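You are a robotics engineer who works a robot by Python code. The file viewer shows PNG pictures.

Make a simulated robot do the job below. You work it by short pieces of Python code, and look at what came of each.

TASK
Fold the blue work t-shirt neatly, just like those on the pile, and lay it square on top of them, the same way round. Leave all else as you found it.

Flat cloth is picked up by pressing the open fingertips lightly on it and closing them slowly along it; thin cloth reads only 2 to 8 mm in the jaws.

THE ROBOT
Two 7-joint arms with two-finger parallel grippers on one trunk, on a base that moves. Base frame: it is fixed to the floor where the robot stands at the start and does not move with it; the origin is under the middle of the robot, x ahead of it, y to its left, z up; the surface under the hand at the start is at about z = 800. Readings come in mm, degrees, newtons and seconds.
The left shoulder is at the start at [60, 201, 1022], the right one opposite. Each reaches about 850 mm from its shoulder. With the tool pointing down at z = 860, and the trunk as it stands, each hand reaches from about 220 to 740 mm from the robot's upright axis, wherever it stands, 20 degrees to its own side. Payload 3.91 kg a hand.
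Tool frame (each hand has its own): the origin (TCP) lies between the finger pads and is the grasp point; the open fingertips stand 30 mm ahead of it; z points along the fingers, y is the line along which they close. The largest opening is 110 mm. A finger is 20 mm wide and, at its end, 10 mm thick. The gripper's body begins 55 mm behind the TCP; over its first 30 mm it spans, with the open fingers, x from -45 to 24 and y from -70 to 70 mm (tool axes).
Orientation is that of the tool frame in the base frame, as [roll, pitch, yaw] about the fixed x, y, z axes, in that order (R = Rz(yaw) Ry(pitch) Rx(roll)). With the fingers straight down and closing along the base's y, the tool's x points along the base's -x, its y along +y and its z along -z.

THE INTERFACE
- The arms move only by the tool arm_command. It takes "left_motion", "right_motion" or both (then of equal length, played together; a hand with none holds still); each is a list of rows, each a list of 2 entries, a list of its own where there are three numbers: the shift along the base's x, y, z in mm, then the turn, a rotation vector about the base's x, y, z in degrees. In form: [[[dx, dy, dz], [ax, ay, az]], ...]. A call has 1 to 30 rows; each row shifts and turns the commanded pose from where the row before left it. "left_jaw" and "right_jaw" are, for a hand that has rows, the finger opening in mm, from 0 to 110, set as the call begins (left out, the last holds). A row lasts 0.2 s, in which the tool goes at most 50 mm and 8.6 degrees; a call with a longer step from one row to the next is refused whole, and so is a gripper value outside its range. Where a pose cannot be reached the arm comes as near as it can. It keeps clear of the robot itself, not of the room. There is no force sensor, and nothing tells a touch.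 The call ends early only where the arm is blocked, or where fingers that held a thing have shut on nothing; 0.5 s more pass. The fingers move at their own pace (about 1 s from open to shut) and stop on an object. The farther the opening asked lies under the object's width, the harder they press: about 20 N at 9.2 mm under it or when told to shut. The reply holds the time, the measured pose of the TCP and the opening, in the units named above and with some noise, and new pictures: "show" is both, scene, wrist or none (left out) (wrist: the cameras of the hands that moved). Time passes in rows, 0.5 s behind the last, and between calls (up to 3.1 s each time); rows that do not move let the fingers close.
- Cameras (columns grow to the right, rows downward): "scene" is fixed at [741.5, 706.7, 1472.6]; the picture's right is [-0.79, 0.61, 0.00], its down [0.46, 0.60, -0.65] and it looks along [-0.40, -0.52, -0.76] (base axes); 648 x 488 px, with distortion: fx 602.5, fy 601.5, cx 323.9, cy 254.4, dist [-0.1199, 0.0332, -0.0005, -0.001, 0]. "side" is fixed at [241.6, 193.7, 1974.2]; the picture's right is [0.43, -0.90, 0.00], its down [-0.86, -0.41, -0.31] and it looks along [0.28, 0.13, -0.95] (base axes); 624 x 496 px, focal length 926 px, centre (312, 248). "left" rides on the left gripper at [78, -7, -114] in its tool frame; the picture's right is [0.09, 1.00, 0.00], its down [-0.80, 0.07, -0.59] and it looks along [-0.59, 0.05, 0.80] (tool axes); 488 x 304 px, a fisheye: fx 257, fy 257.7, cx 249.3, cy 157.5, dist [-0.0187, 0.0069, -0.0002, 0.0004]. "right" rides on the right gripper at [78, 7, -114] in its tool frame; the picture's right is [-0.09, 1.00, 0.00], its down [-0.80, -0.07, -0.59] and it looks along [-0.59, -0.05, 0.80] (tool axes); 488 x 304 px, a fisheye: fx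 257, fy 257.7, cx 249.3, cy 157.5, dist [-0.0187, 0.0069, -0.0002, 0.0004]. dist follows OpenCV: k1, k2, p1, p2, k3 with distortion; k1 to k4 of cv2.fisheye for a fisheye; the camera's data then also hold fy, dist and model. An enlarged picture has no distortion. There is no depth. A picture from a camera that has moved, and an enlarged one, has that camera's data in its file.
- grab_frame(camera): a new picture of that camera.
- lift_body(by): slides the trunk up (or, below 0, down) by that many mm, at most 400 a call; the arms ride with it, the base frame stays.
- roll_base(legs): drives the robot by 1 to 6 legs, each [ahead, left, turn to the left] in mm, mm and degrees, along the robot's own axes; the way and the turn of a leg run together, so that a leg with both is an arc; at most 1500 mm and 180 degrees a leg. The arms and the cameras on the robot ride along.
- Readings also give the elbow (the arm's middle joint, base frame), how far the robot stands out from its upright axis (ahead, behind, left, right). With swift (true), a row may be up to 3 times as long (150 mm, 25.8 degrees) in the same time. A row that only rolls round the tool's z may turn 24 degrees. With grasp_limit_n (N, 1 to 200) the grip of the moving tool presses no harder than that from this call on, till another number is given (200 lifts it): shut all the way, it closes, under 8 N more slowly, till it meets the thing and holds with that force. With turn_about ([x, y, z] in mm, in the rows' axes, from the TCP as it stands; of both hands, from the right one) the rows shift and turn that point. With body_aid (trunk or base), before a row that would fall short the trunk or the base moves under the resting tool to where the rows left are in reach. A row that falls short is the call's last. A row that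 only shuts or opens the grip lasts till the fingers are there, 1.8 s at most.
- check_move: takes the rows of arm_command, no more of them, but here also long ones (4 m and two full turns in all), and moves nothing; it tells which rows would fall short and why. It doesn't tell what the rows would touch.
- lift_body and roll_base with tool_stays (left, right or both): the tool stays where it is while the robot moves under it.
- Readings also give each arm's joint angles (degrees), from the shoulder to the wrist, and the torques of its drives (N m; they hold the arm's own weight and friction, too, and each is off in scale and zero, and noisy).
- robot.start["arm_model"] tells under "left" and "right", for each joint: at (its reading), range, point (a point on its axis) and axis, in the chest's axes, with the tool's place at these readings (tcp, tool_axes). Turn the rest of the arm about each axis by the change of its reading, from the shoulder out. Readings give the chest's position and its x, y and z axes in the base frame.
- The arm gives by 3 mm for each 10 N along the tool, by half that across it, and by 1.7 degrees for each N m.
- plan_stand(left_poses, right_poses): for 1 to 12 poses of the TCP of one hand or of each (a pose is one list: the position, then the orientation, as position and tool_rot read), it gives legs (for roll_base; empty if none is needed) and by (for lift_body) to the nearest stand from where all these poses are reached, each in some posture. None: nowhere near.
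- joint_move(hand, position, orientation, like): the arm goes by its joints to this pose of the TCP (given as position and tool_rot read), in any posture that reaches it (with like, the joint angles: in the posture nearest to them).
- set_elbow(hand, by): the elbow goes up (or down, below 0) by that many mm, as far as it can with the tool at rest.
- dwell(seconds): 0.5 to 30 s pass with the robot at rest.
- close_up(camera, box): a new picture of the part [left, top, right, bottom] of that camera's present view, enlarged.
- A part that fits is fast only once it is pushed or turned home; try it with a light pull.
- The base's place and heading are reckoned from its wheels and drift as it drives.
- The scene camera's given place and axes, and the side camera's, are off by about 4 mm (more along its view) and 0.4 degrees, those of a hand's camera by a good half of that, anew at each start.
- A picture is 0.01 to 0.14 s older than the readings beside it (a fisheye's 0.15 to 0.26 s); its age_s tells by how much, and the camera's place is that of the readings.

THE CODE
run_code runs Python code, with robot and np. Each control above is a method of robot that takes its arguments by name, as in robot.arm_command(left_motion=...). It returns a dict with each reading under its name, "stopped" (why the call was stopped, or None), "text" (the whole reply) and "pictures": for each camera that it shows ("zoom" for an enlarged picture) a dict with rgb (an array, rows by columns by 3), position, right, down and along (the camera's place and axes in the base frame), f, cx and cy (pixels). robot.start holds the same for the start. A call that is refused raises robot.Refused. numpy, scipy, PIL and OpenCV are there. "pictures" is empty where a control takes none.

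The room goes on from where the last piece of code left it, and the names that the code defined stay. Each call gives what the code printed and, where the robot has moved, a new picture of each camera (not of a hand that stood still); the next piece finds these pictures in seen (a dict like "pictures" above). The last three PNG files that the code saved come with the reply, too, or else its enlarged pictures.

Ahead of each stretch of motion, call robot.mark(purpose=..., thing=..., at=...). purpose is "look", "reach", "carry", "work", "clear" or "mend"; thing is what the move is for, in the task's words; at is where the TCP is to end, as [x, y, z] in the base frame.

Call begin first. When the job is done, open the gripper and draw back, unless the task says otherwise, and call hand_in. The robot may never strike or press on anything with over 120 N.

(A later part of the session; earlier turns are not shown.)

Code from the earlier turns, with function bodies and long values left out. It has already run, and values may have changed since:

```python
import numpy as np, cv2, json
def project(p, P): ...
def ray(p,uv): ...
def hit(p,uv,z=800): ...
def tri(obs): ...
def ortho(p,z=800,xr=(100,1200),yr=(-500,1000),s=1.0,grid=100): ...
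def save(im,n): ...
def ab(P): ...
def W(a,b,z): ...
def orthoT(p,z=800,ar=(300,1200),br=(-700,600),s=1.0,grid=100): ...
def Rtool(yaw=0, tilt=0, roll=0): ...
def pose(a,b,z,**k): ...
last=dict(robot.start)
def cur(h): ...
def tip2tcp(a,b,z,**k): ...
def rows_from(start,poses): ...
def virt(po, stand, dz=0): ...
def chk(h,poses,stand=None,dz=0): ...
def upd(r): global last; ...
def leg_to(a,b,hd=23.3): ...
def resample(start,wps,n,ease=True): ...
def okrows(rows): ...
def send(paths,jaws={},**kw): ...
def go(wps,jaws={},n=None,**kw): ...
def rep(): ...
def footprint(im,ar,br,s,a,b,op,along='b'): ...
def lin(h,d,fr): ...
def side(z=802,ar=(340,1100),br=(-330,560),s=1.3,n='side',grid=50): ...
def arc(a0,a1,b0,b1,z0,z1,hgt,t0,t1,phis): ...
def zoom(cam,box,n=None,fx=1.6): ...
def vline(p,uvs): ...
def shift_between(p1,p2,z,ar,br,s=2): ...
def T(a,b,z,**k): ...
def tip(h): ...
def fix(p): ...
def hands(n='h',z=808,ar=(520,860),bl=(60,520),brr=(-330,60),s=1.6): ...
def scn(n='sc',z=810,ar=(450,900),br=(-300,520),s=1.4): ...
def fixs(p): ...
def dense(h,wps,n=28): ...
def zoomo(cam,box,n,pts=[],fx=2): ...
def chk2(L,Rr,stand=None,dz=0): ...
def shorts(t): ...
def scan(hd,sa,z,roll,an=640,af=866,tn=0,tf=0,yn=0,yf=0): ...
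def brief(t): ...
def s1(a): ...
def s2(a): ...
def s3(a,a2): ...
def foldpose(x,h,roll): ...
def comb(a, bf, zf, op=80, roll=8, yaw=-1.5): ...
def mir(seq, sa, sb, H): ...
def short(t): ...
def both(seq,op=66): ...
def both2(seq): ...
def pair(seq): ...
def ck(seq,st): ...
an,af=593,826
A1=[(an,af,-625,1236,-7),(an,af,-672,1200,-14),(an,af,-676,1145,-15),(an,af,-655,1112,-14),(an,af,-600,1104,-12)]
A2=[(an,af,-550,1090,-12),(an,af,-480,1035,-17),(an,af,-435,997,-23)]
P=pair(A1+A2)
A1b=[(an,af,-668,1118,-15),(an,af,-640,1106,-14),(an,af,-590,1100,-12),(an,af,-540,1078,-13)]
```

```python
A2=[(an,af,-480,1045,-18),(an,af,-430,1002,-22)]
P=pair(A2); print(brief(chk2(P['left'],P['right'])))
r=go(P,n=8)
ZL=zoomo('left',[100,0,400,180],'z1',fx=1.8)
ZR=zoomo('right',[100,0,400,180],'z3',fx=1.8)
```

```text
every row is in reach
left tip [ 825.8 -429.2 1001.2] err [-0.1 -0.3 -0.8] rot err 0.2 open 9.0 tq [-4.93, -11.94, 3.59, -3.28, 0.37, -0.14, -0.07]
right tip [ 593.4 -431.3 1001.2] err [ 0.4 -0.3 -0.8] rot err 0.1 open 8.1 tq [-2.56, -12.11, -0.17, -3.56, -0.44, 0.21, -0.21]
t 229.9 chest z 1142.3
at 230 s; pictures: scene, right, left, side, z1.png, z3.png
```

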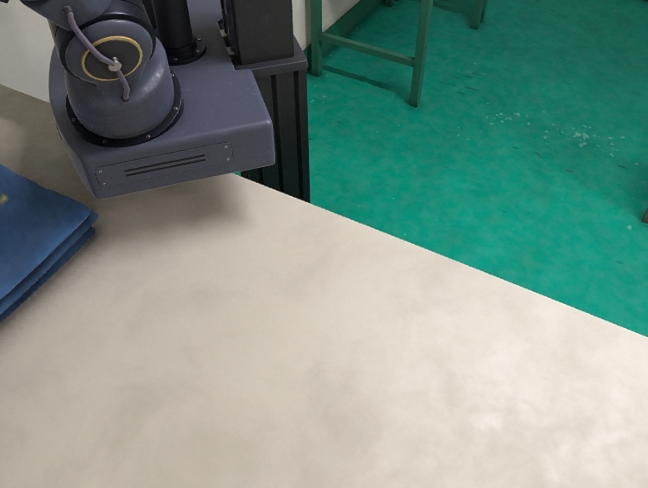

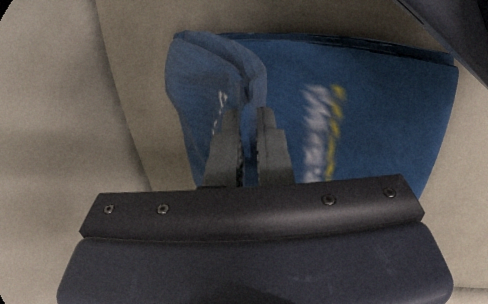

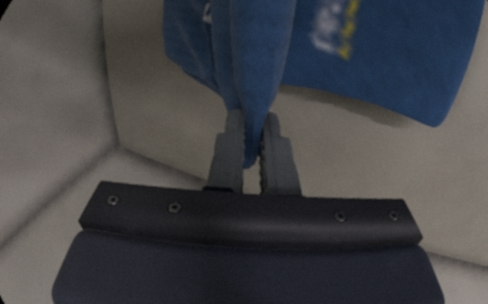

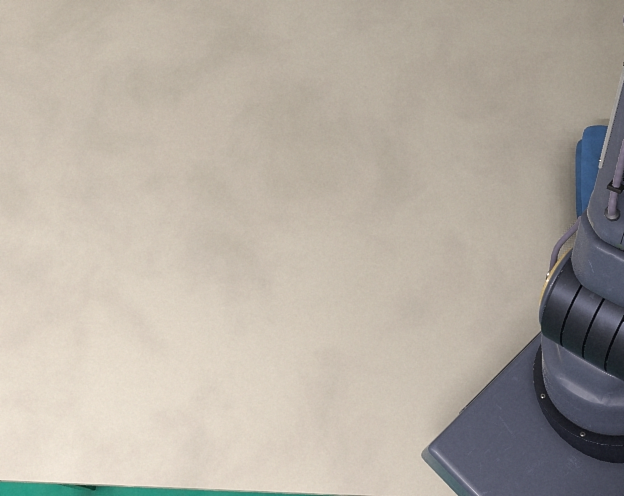

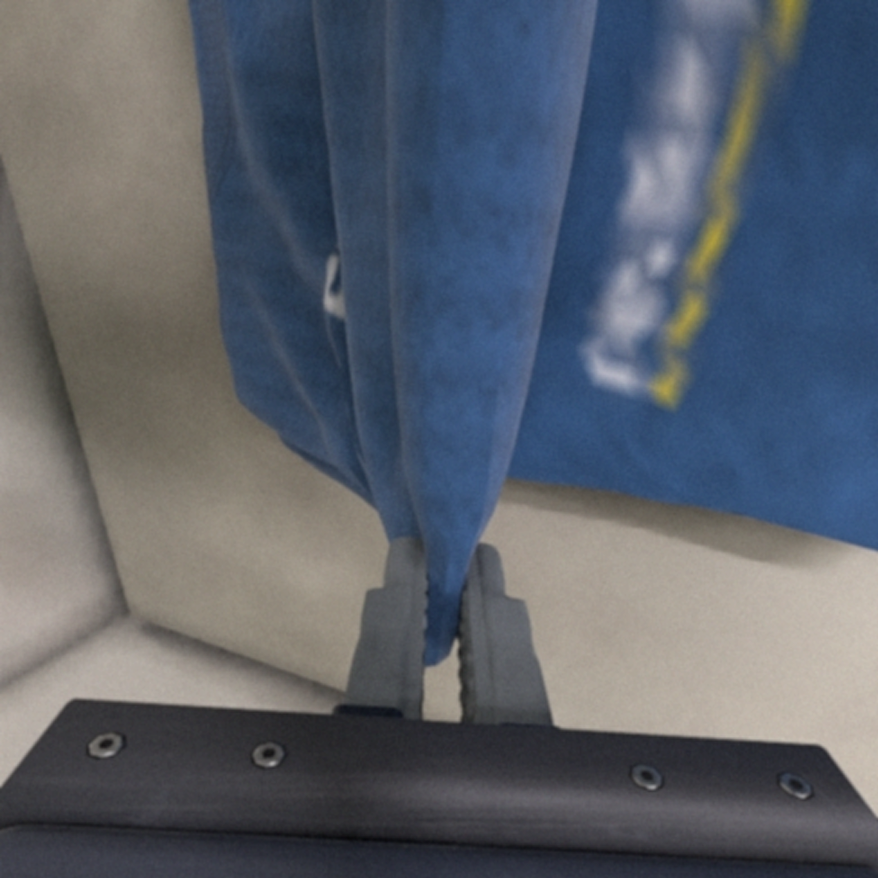

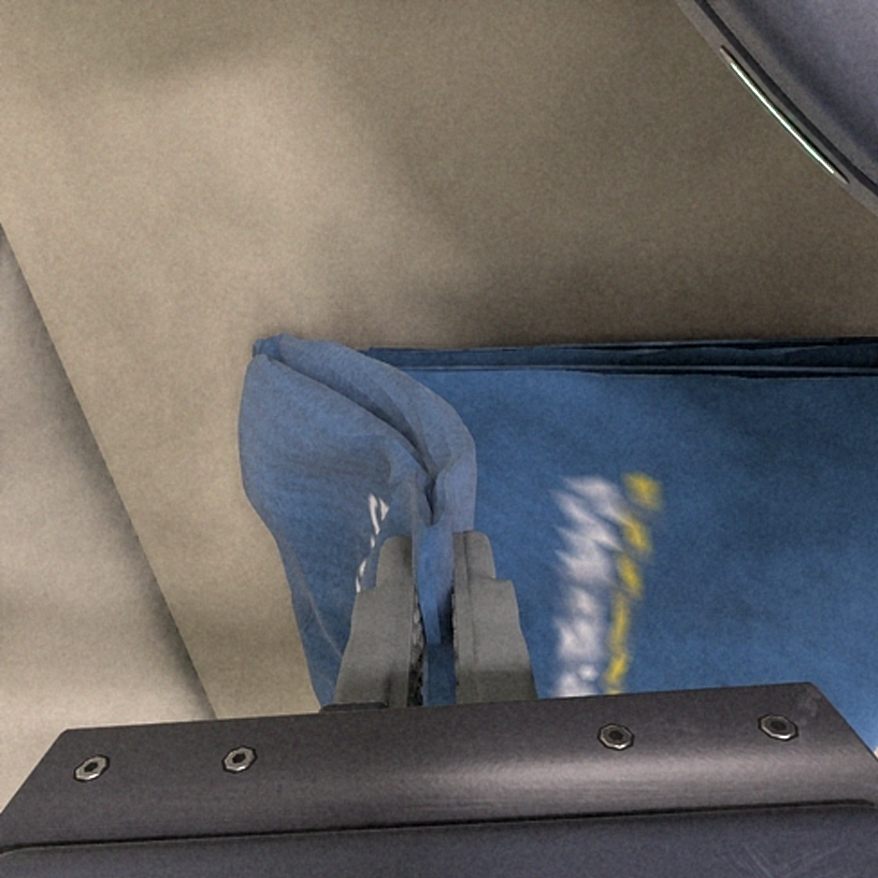

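```python
def pileview(n,z=855,br=(-640,-210),s=2.2):
    l=fix(robot.grab_frame(camera='left')['pictures']['left']); rr=fix(robot.grab_frame(camera='right')['pictures']['right'])
    im=np.vstack([np.clip(orthoT(l,z,(740,900),br,s,50).astype(float)*1.5,0,255),np.clip(orthoT(rr,z,(540,800),br,s,50).astype(float)*1.25,0,255)]).astype(np.uint8)
    save(im,n); return l,rr
L0,R0=pileview('before')
leg=leg_to(322,22,hd=last['robot x, y, heading'][2]); print(leg)
r=upd(robot.roll_base(legs=[leg],tool_stays='both'))
print(r['stopped'])
print(last['robot x, y, heading'], ab(np.array(list(last['robot x, y, heading'][:2])+[0])))
CMD={h:cur(h) for h in ('left','right')}
rep()
L1,R1=pileview('after')
```

```text
[-225.164376257442, 211.2075649682529, 0.0]
None
[290.3, 144.6, -21.0] [323.8  18.    0. ]
left tip [ 830.6 -434.3 1001.8] err [0. 0. 0.] rot err 0.0 open 9.0 tq [-9.01, -21.76, 2.41, -4.41, 0.36, -0.51, -0.04]
right tip [ 597.5 -438.6 1001.6] err [0. 0. 0.] rot err 0.0 open 8.1 tq [-4.84, -11.59, 0.87, -4.38, -0.43, -0.01, -0.15]
t 236.6 chest z 1142.3
at 237 s; pictures: scene, right, left, side, before.png, after.png
```

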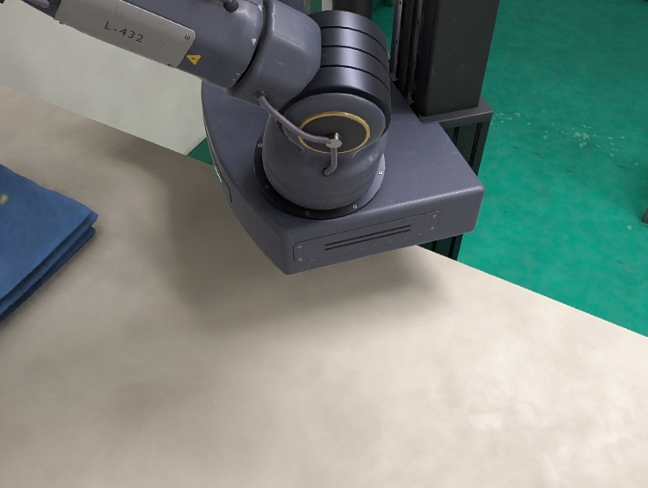

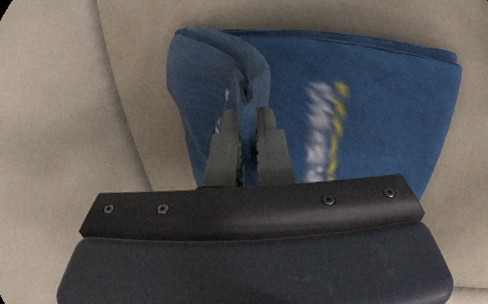

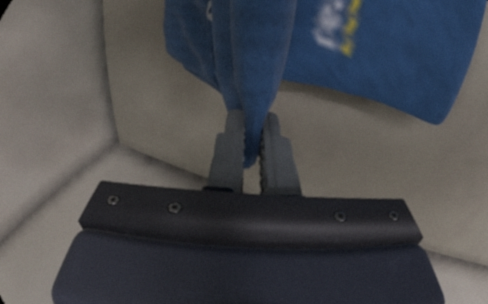

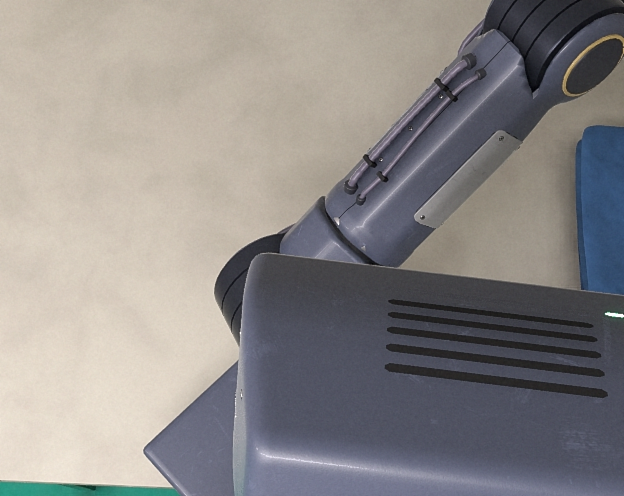

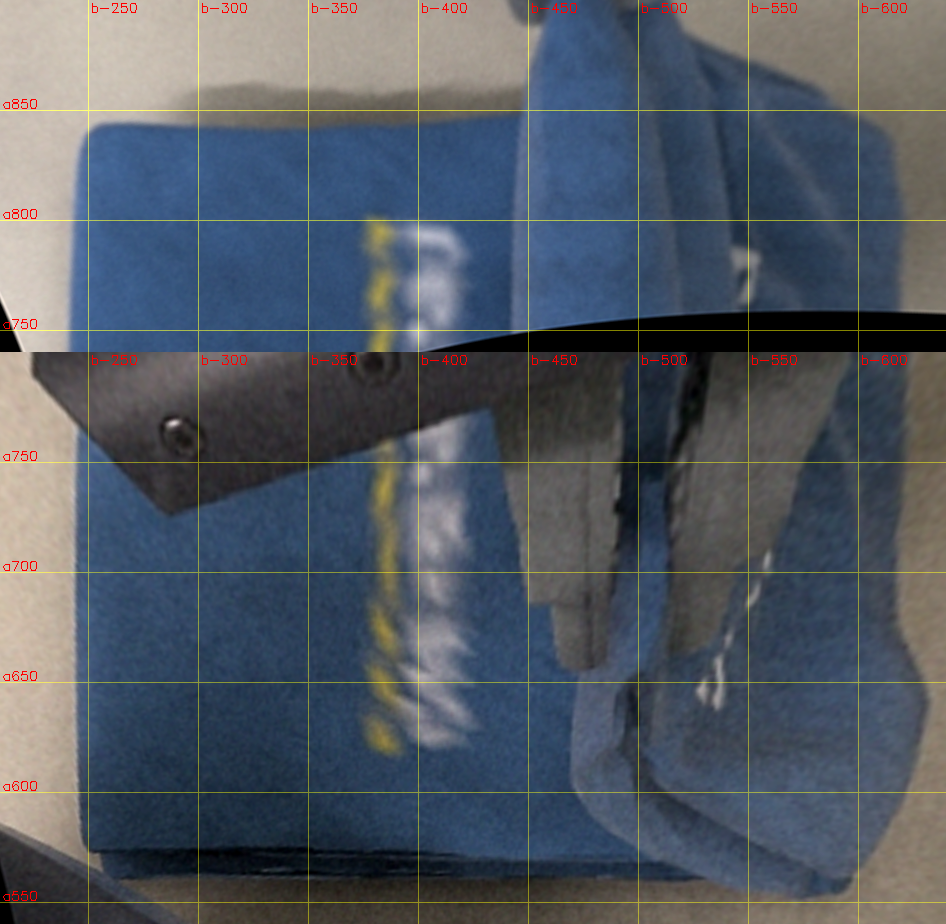

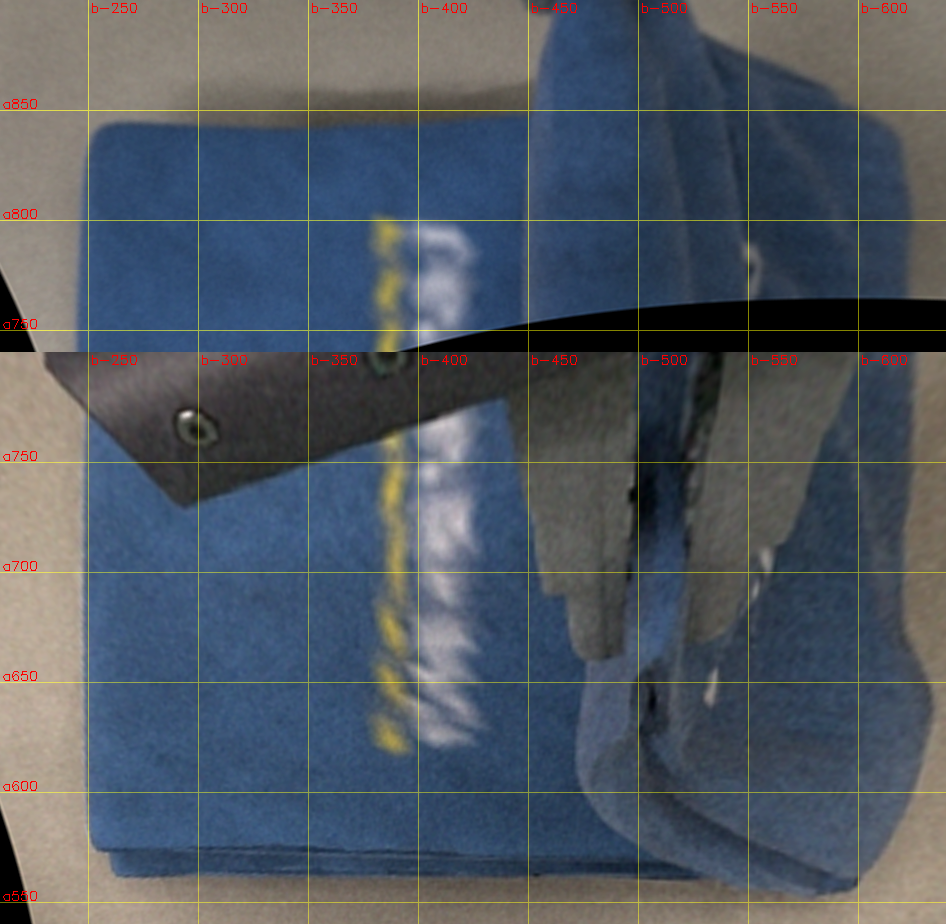

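```python
an,af=595,828
B1=[(an+2,af+2,-385,966,-29),(an+1,af+1,-332,922,-41),(an,af,-298,893,-50)]
B2=[(an-1,af-1,-283,876,-56),(an-2,af-2,-272,870,-58),(an-2,af-2,-235,895,-58)]
P=pair(B1+B2); print(brief(chk2(dense('left',P['left'],20),dense('right',P['right'],20))))
r=go(pair(B1),n=12)
L1,R1=pileview('after',z=868,br=(-660,-210),s=2.1)
ZL=zoomo('left',[60,0,360,180],'z1',fx=1.8)
ZR=zoomo('right',[60,0,360,180],'z3',fx=1.8)
```

```text
every row is in reach
left tip [ 828.6 -296.7  892.9] err [ 0.4  0.4 -0.2] rot err 0.3 open 8.7 tq [-7.55, -16.74, 7.3, -1.16, 0.12, -0.17, -0.07]
right tip [ 595.4 -299.   892.6] err [ 0.6 -0.  -0.4] rot err 0.3 open 8.1 tq [-2.86, -15.22, -2.69, -0.36, -0.51, 0.43, -0.22]
t 239.7 chest z 1142.3
at 240 s; pictures: scene, right, left, side, after.png, z1.png, z3.png
```

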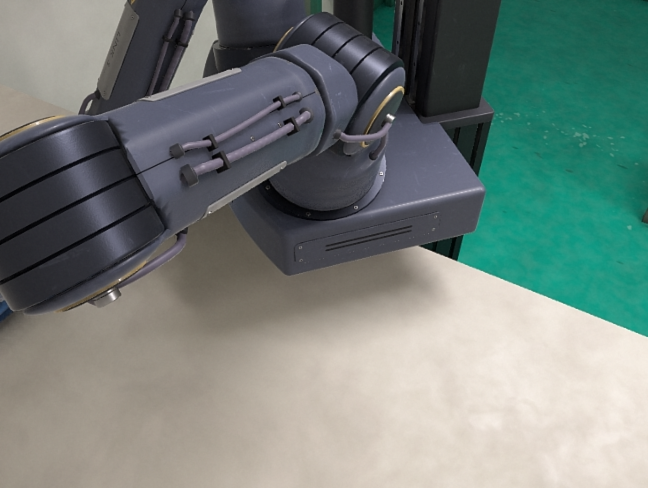

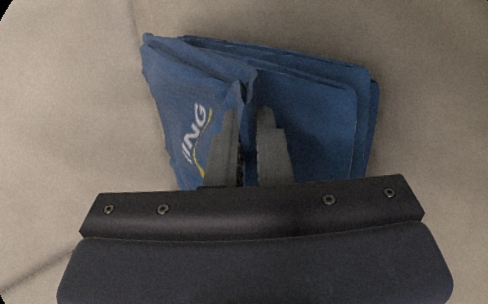

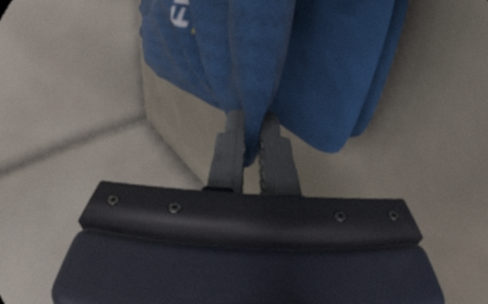

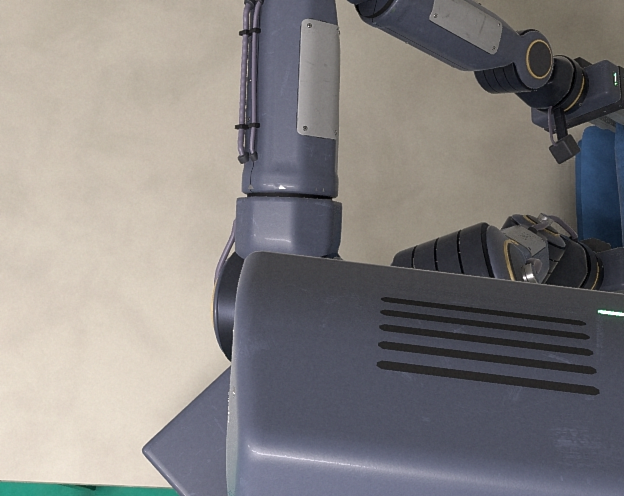

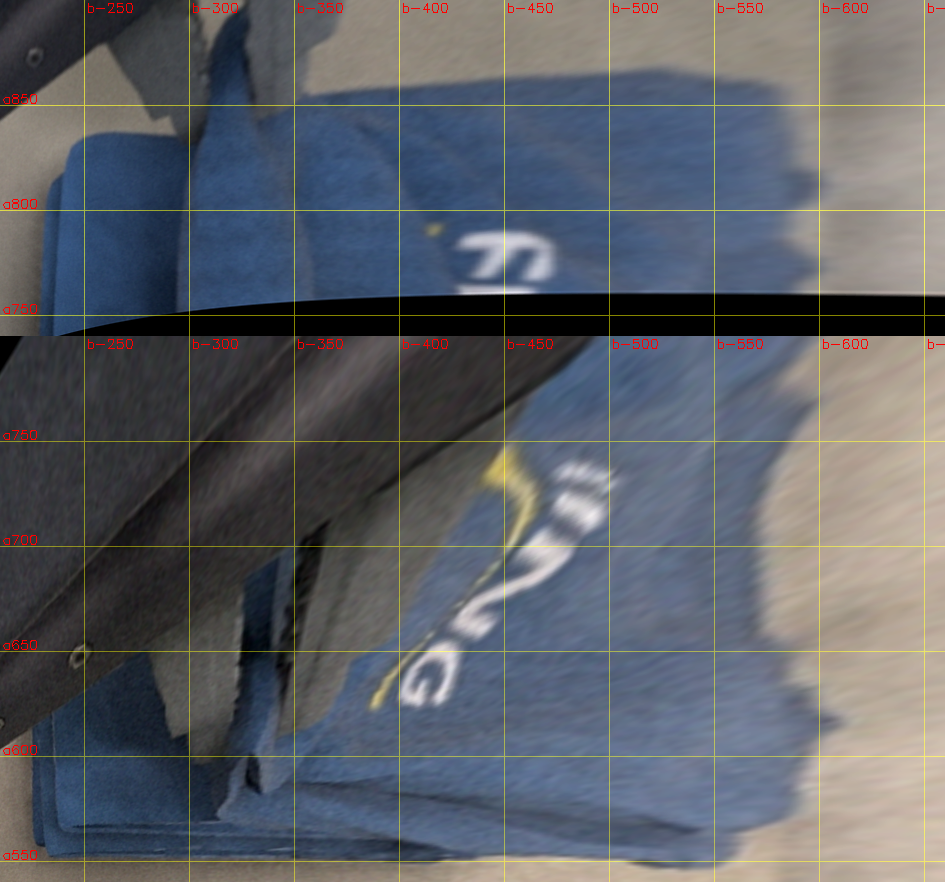

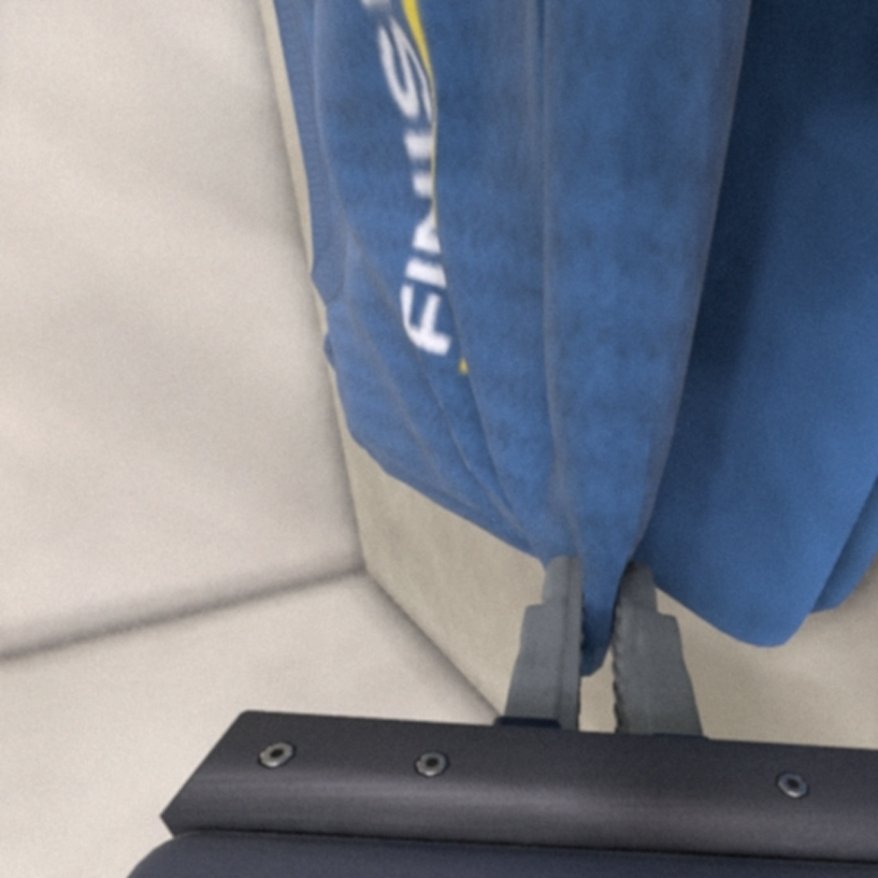

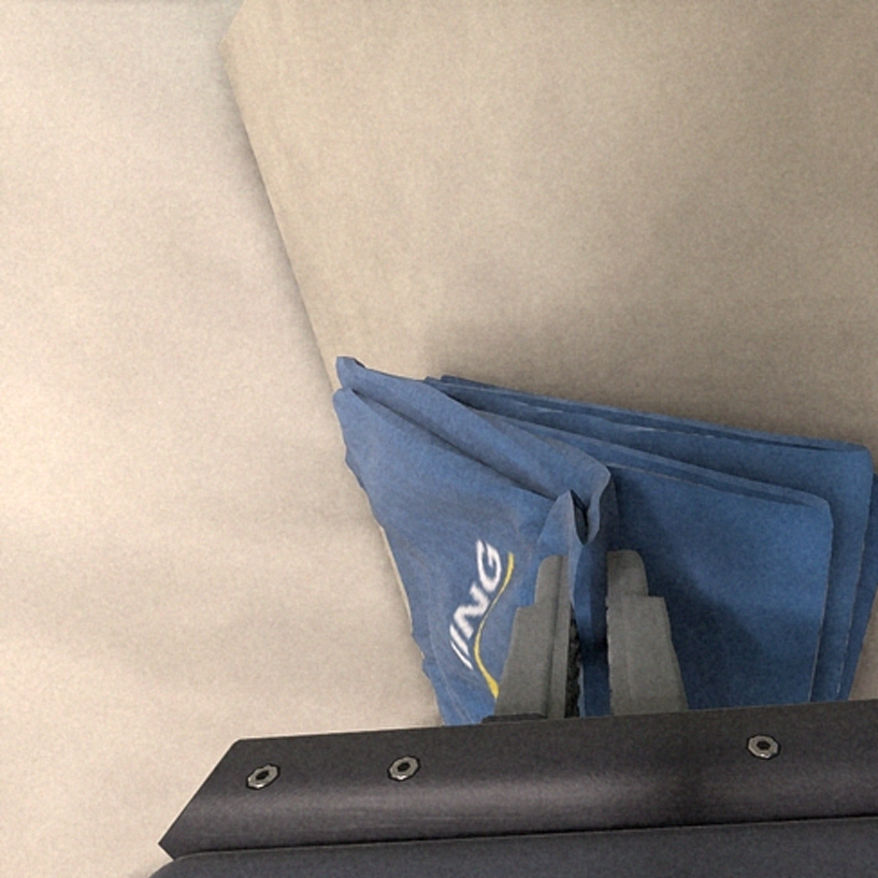

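```python
B2=[(an-1,af-1,-285,878,-55),(an-2,af-2,-272,870,-58)]
r=go(pair(B2),n=6)
L1,R1=pileview('after',z=868,br=(-660,-210),s=2.1)
ZL=zoomo('left',[100,0,340,180],'z1',fx=1.8)
ZR=zoomo('right',[100,10,340,190],'z3',fx=1.8)
```

```text
left tip [ 826.5 -270.9  871.5] err [0.4 0.2 1.3] rot err 0.4 open 9.0 tq [-4.98, -14.74, 6.66, 0.62, 0.01, 0.22, -0.07]
right tip [ 593.3 -272.5  870.5] err [0.3 0.5 0.5] rot err 0.2 open 8.1 tq [-3.2, -14.96, -2.11, 0.27, -0.34, 0.42, -0.21]
t 241.6 chest z 1142.3
at 242 s; pictures: scene, right, left, side, after.png, z1.png, z3.png
```

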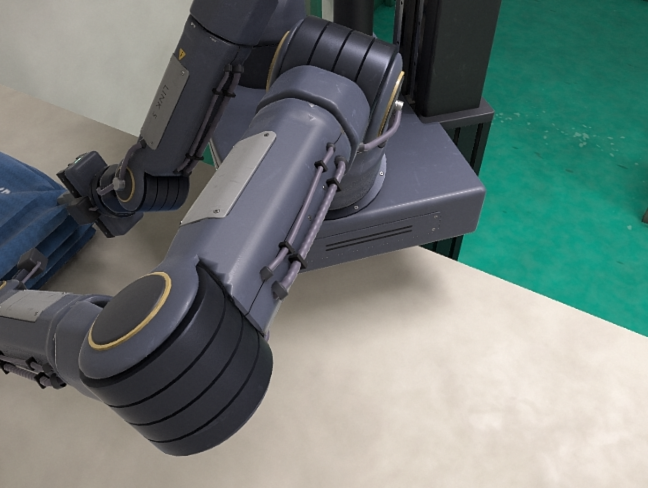

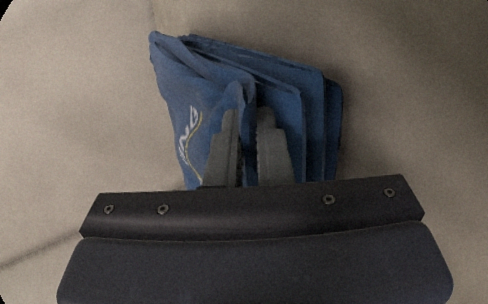

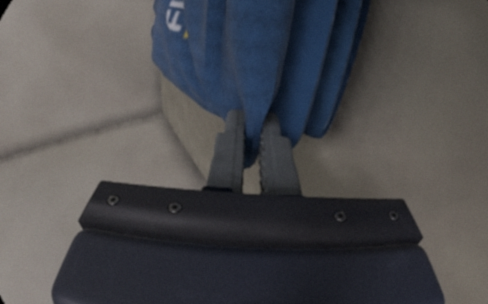

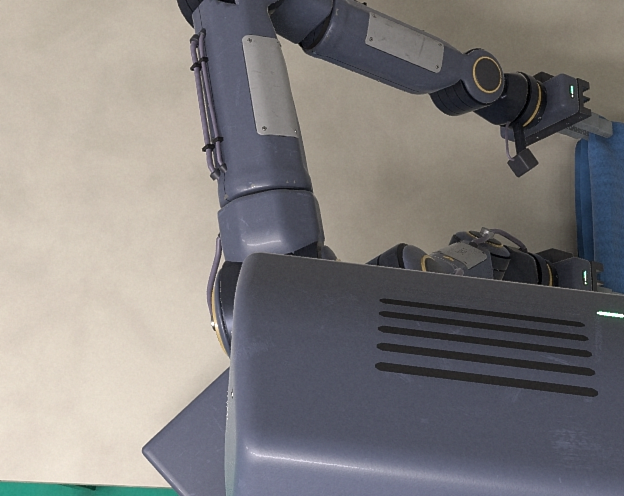

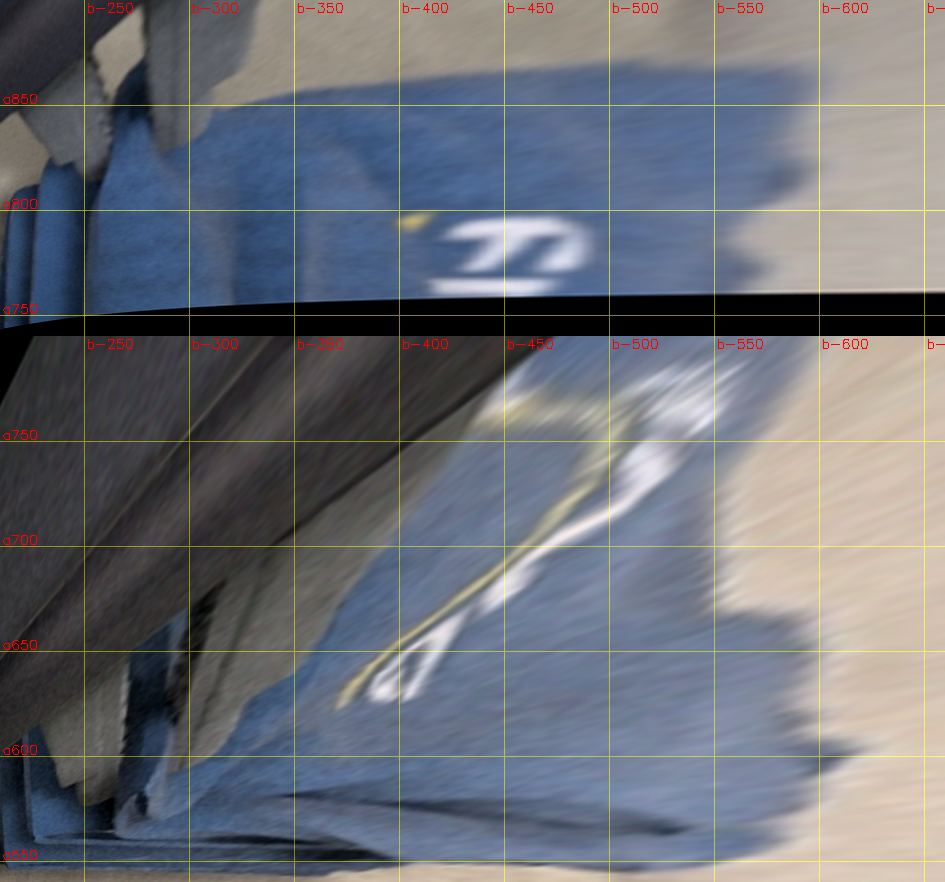

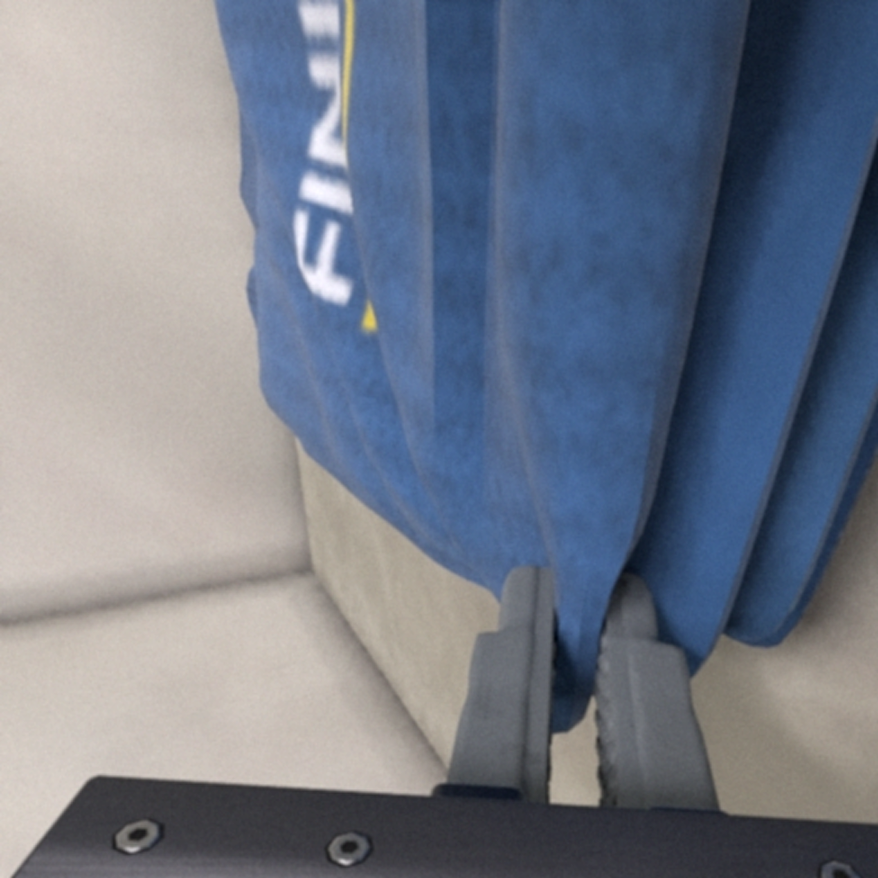

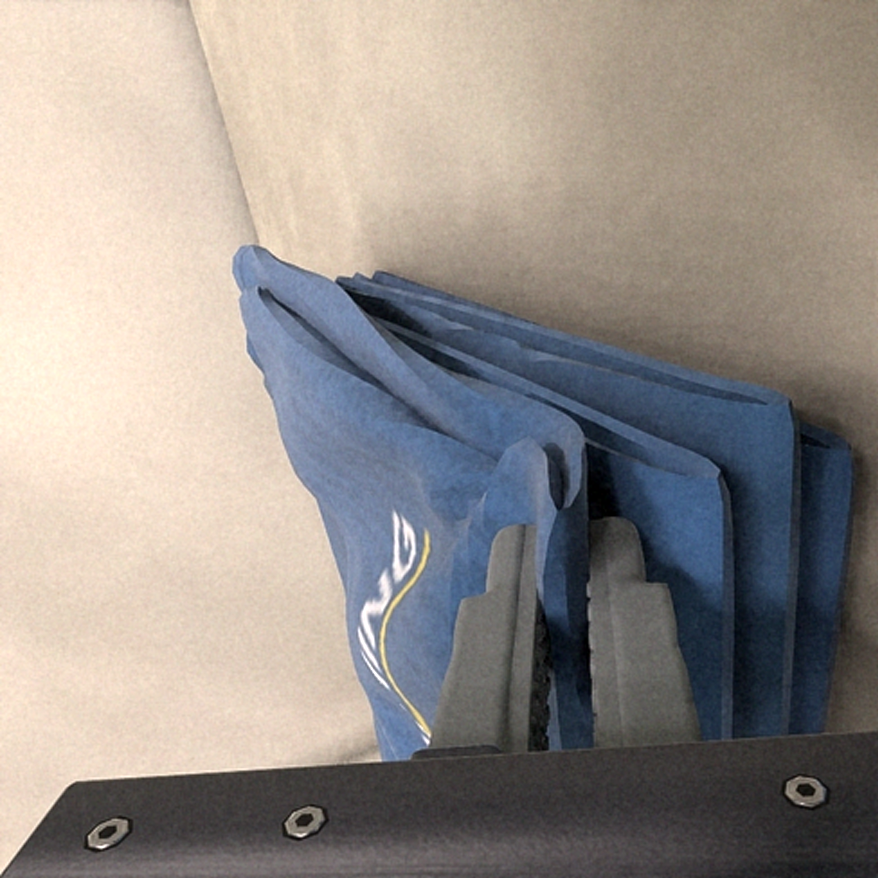

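```python
ZS=zoomo('scene',[0,130,130,330],'z2',fx=2)
ZD=zoomo('side',[560,110,624,300],'z4',fx=2)
p=side(z=875,ar=(600,900),br=(-330,-180),s=3)
```

```text
at 242 s; pictures: z2.png, z4.png, side.png
```

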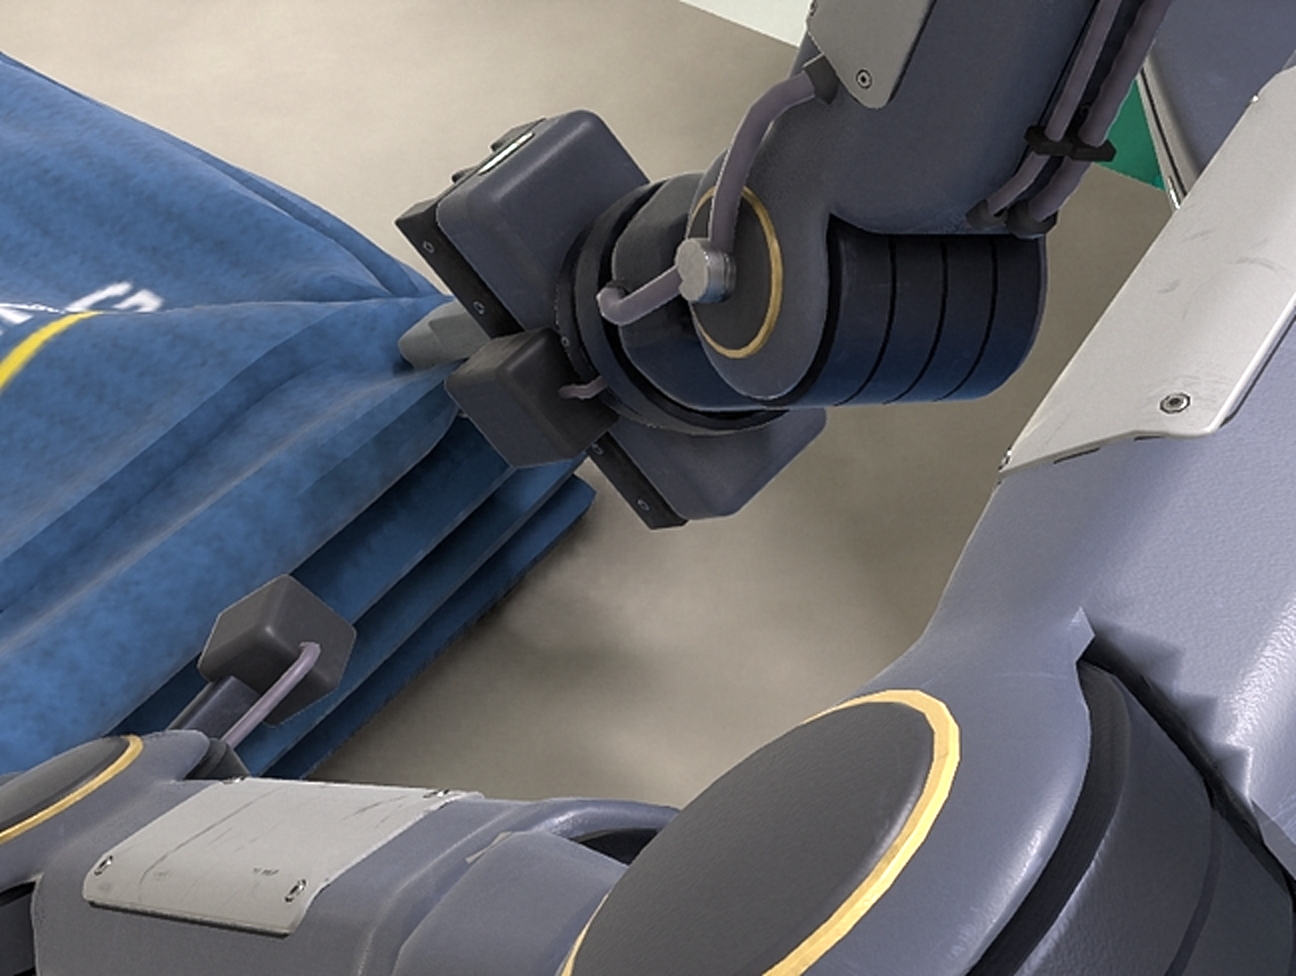

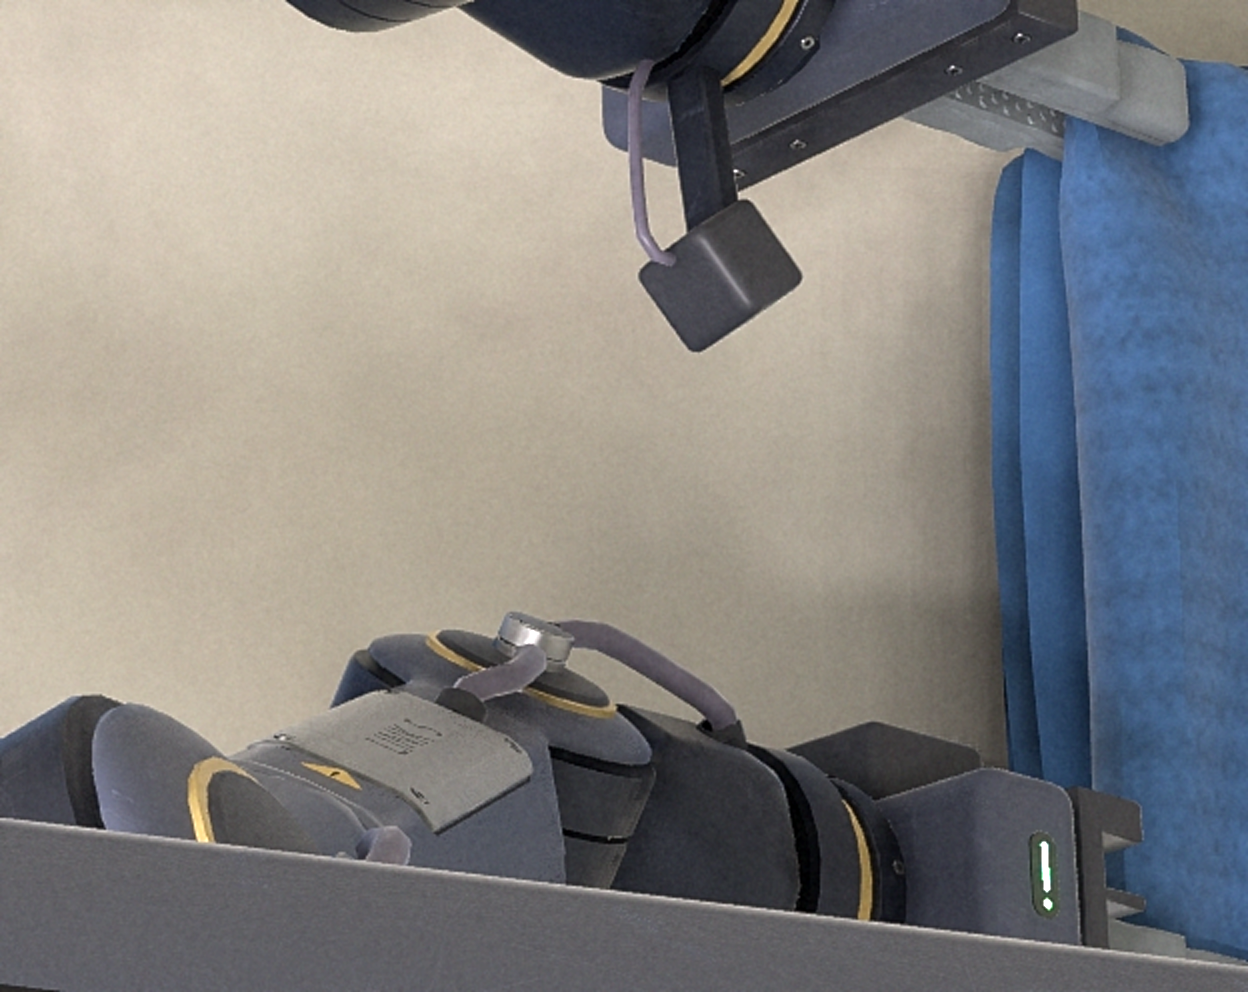

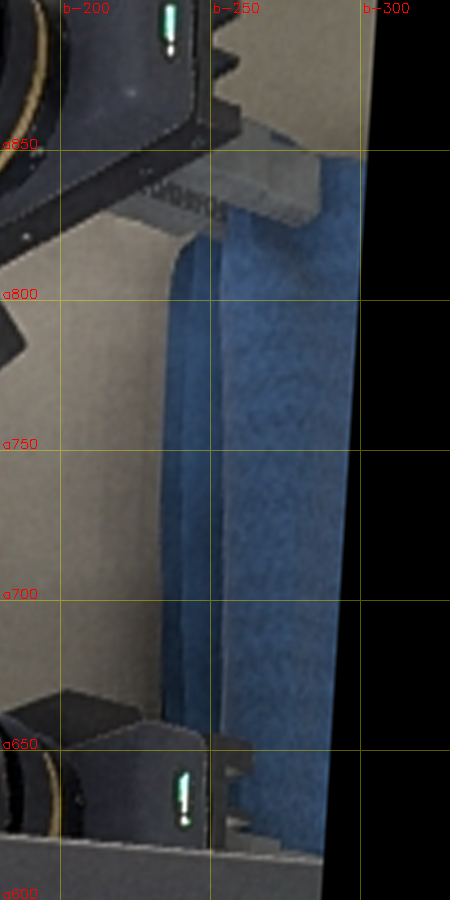

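```python
robot.mark(purpose="clear",thing="folded blue t-shirt on the pile",at=[float(x) for x in T(593,-225,930,roll=-50)[0]])
an,af=593,826
r=send(pair([(an,af,-273.5,874,-58),(an,af,-276,878.5,-58),(an,af,-276,879.5,-58)]),jaws={'left':28,'right':28})
r=go(pair([(an,af,-255,883,-58),(an,af,-228,892,-57),(an,af,-225,930,-50)]),n=7)
ZS=zoomo('scene',[0,130,130,330],'z2',fx=2)
ZL=zoomo('left',[60,0,300,180],'z1',fx=1.8)
ZR=zoomo('right',[60,10,300,190],'z3',fx=1.8)
```

```text
left tip [ 826.4 -274.3  879.7] err [0.2 0.7 0.2] rot err 0.2 open 27.8 tq [-6.79, -16.71, 8.2, 0.49, 0.1, -0.17, 0.01]
right tip [ 593.4 -276.4  879.8] err [0.5 0.6 0.3] rot err 0.1 open 28.4 tq [-2.47, -16.04, -3.18, 0.37, -0.48, 0.74, -0.17]
t 242.5 chest z 1142.2
left tip [ 826.4 -224.   930.2] err [ 0.4 -0.   0.2] rot err 0.1 open 27.8 tq [-5.44, -15.32, 7.58, -1.1, 0.1, -0.09, -0.12]
right tip [ 593.4 -225.7  929.8] err [ 0.4  0.3 -0.2] rot err 0.2 open 28.4 tq [-2.82, -14.96, -2.59, -1.2, -0.51, 0.57, -0.24]
t 244.4 chest z 1142.2
at 244 s; pictures: scene, right, left, side, z2.png, z1.png, z3.png
```

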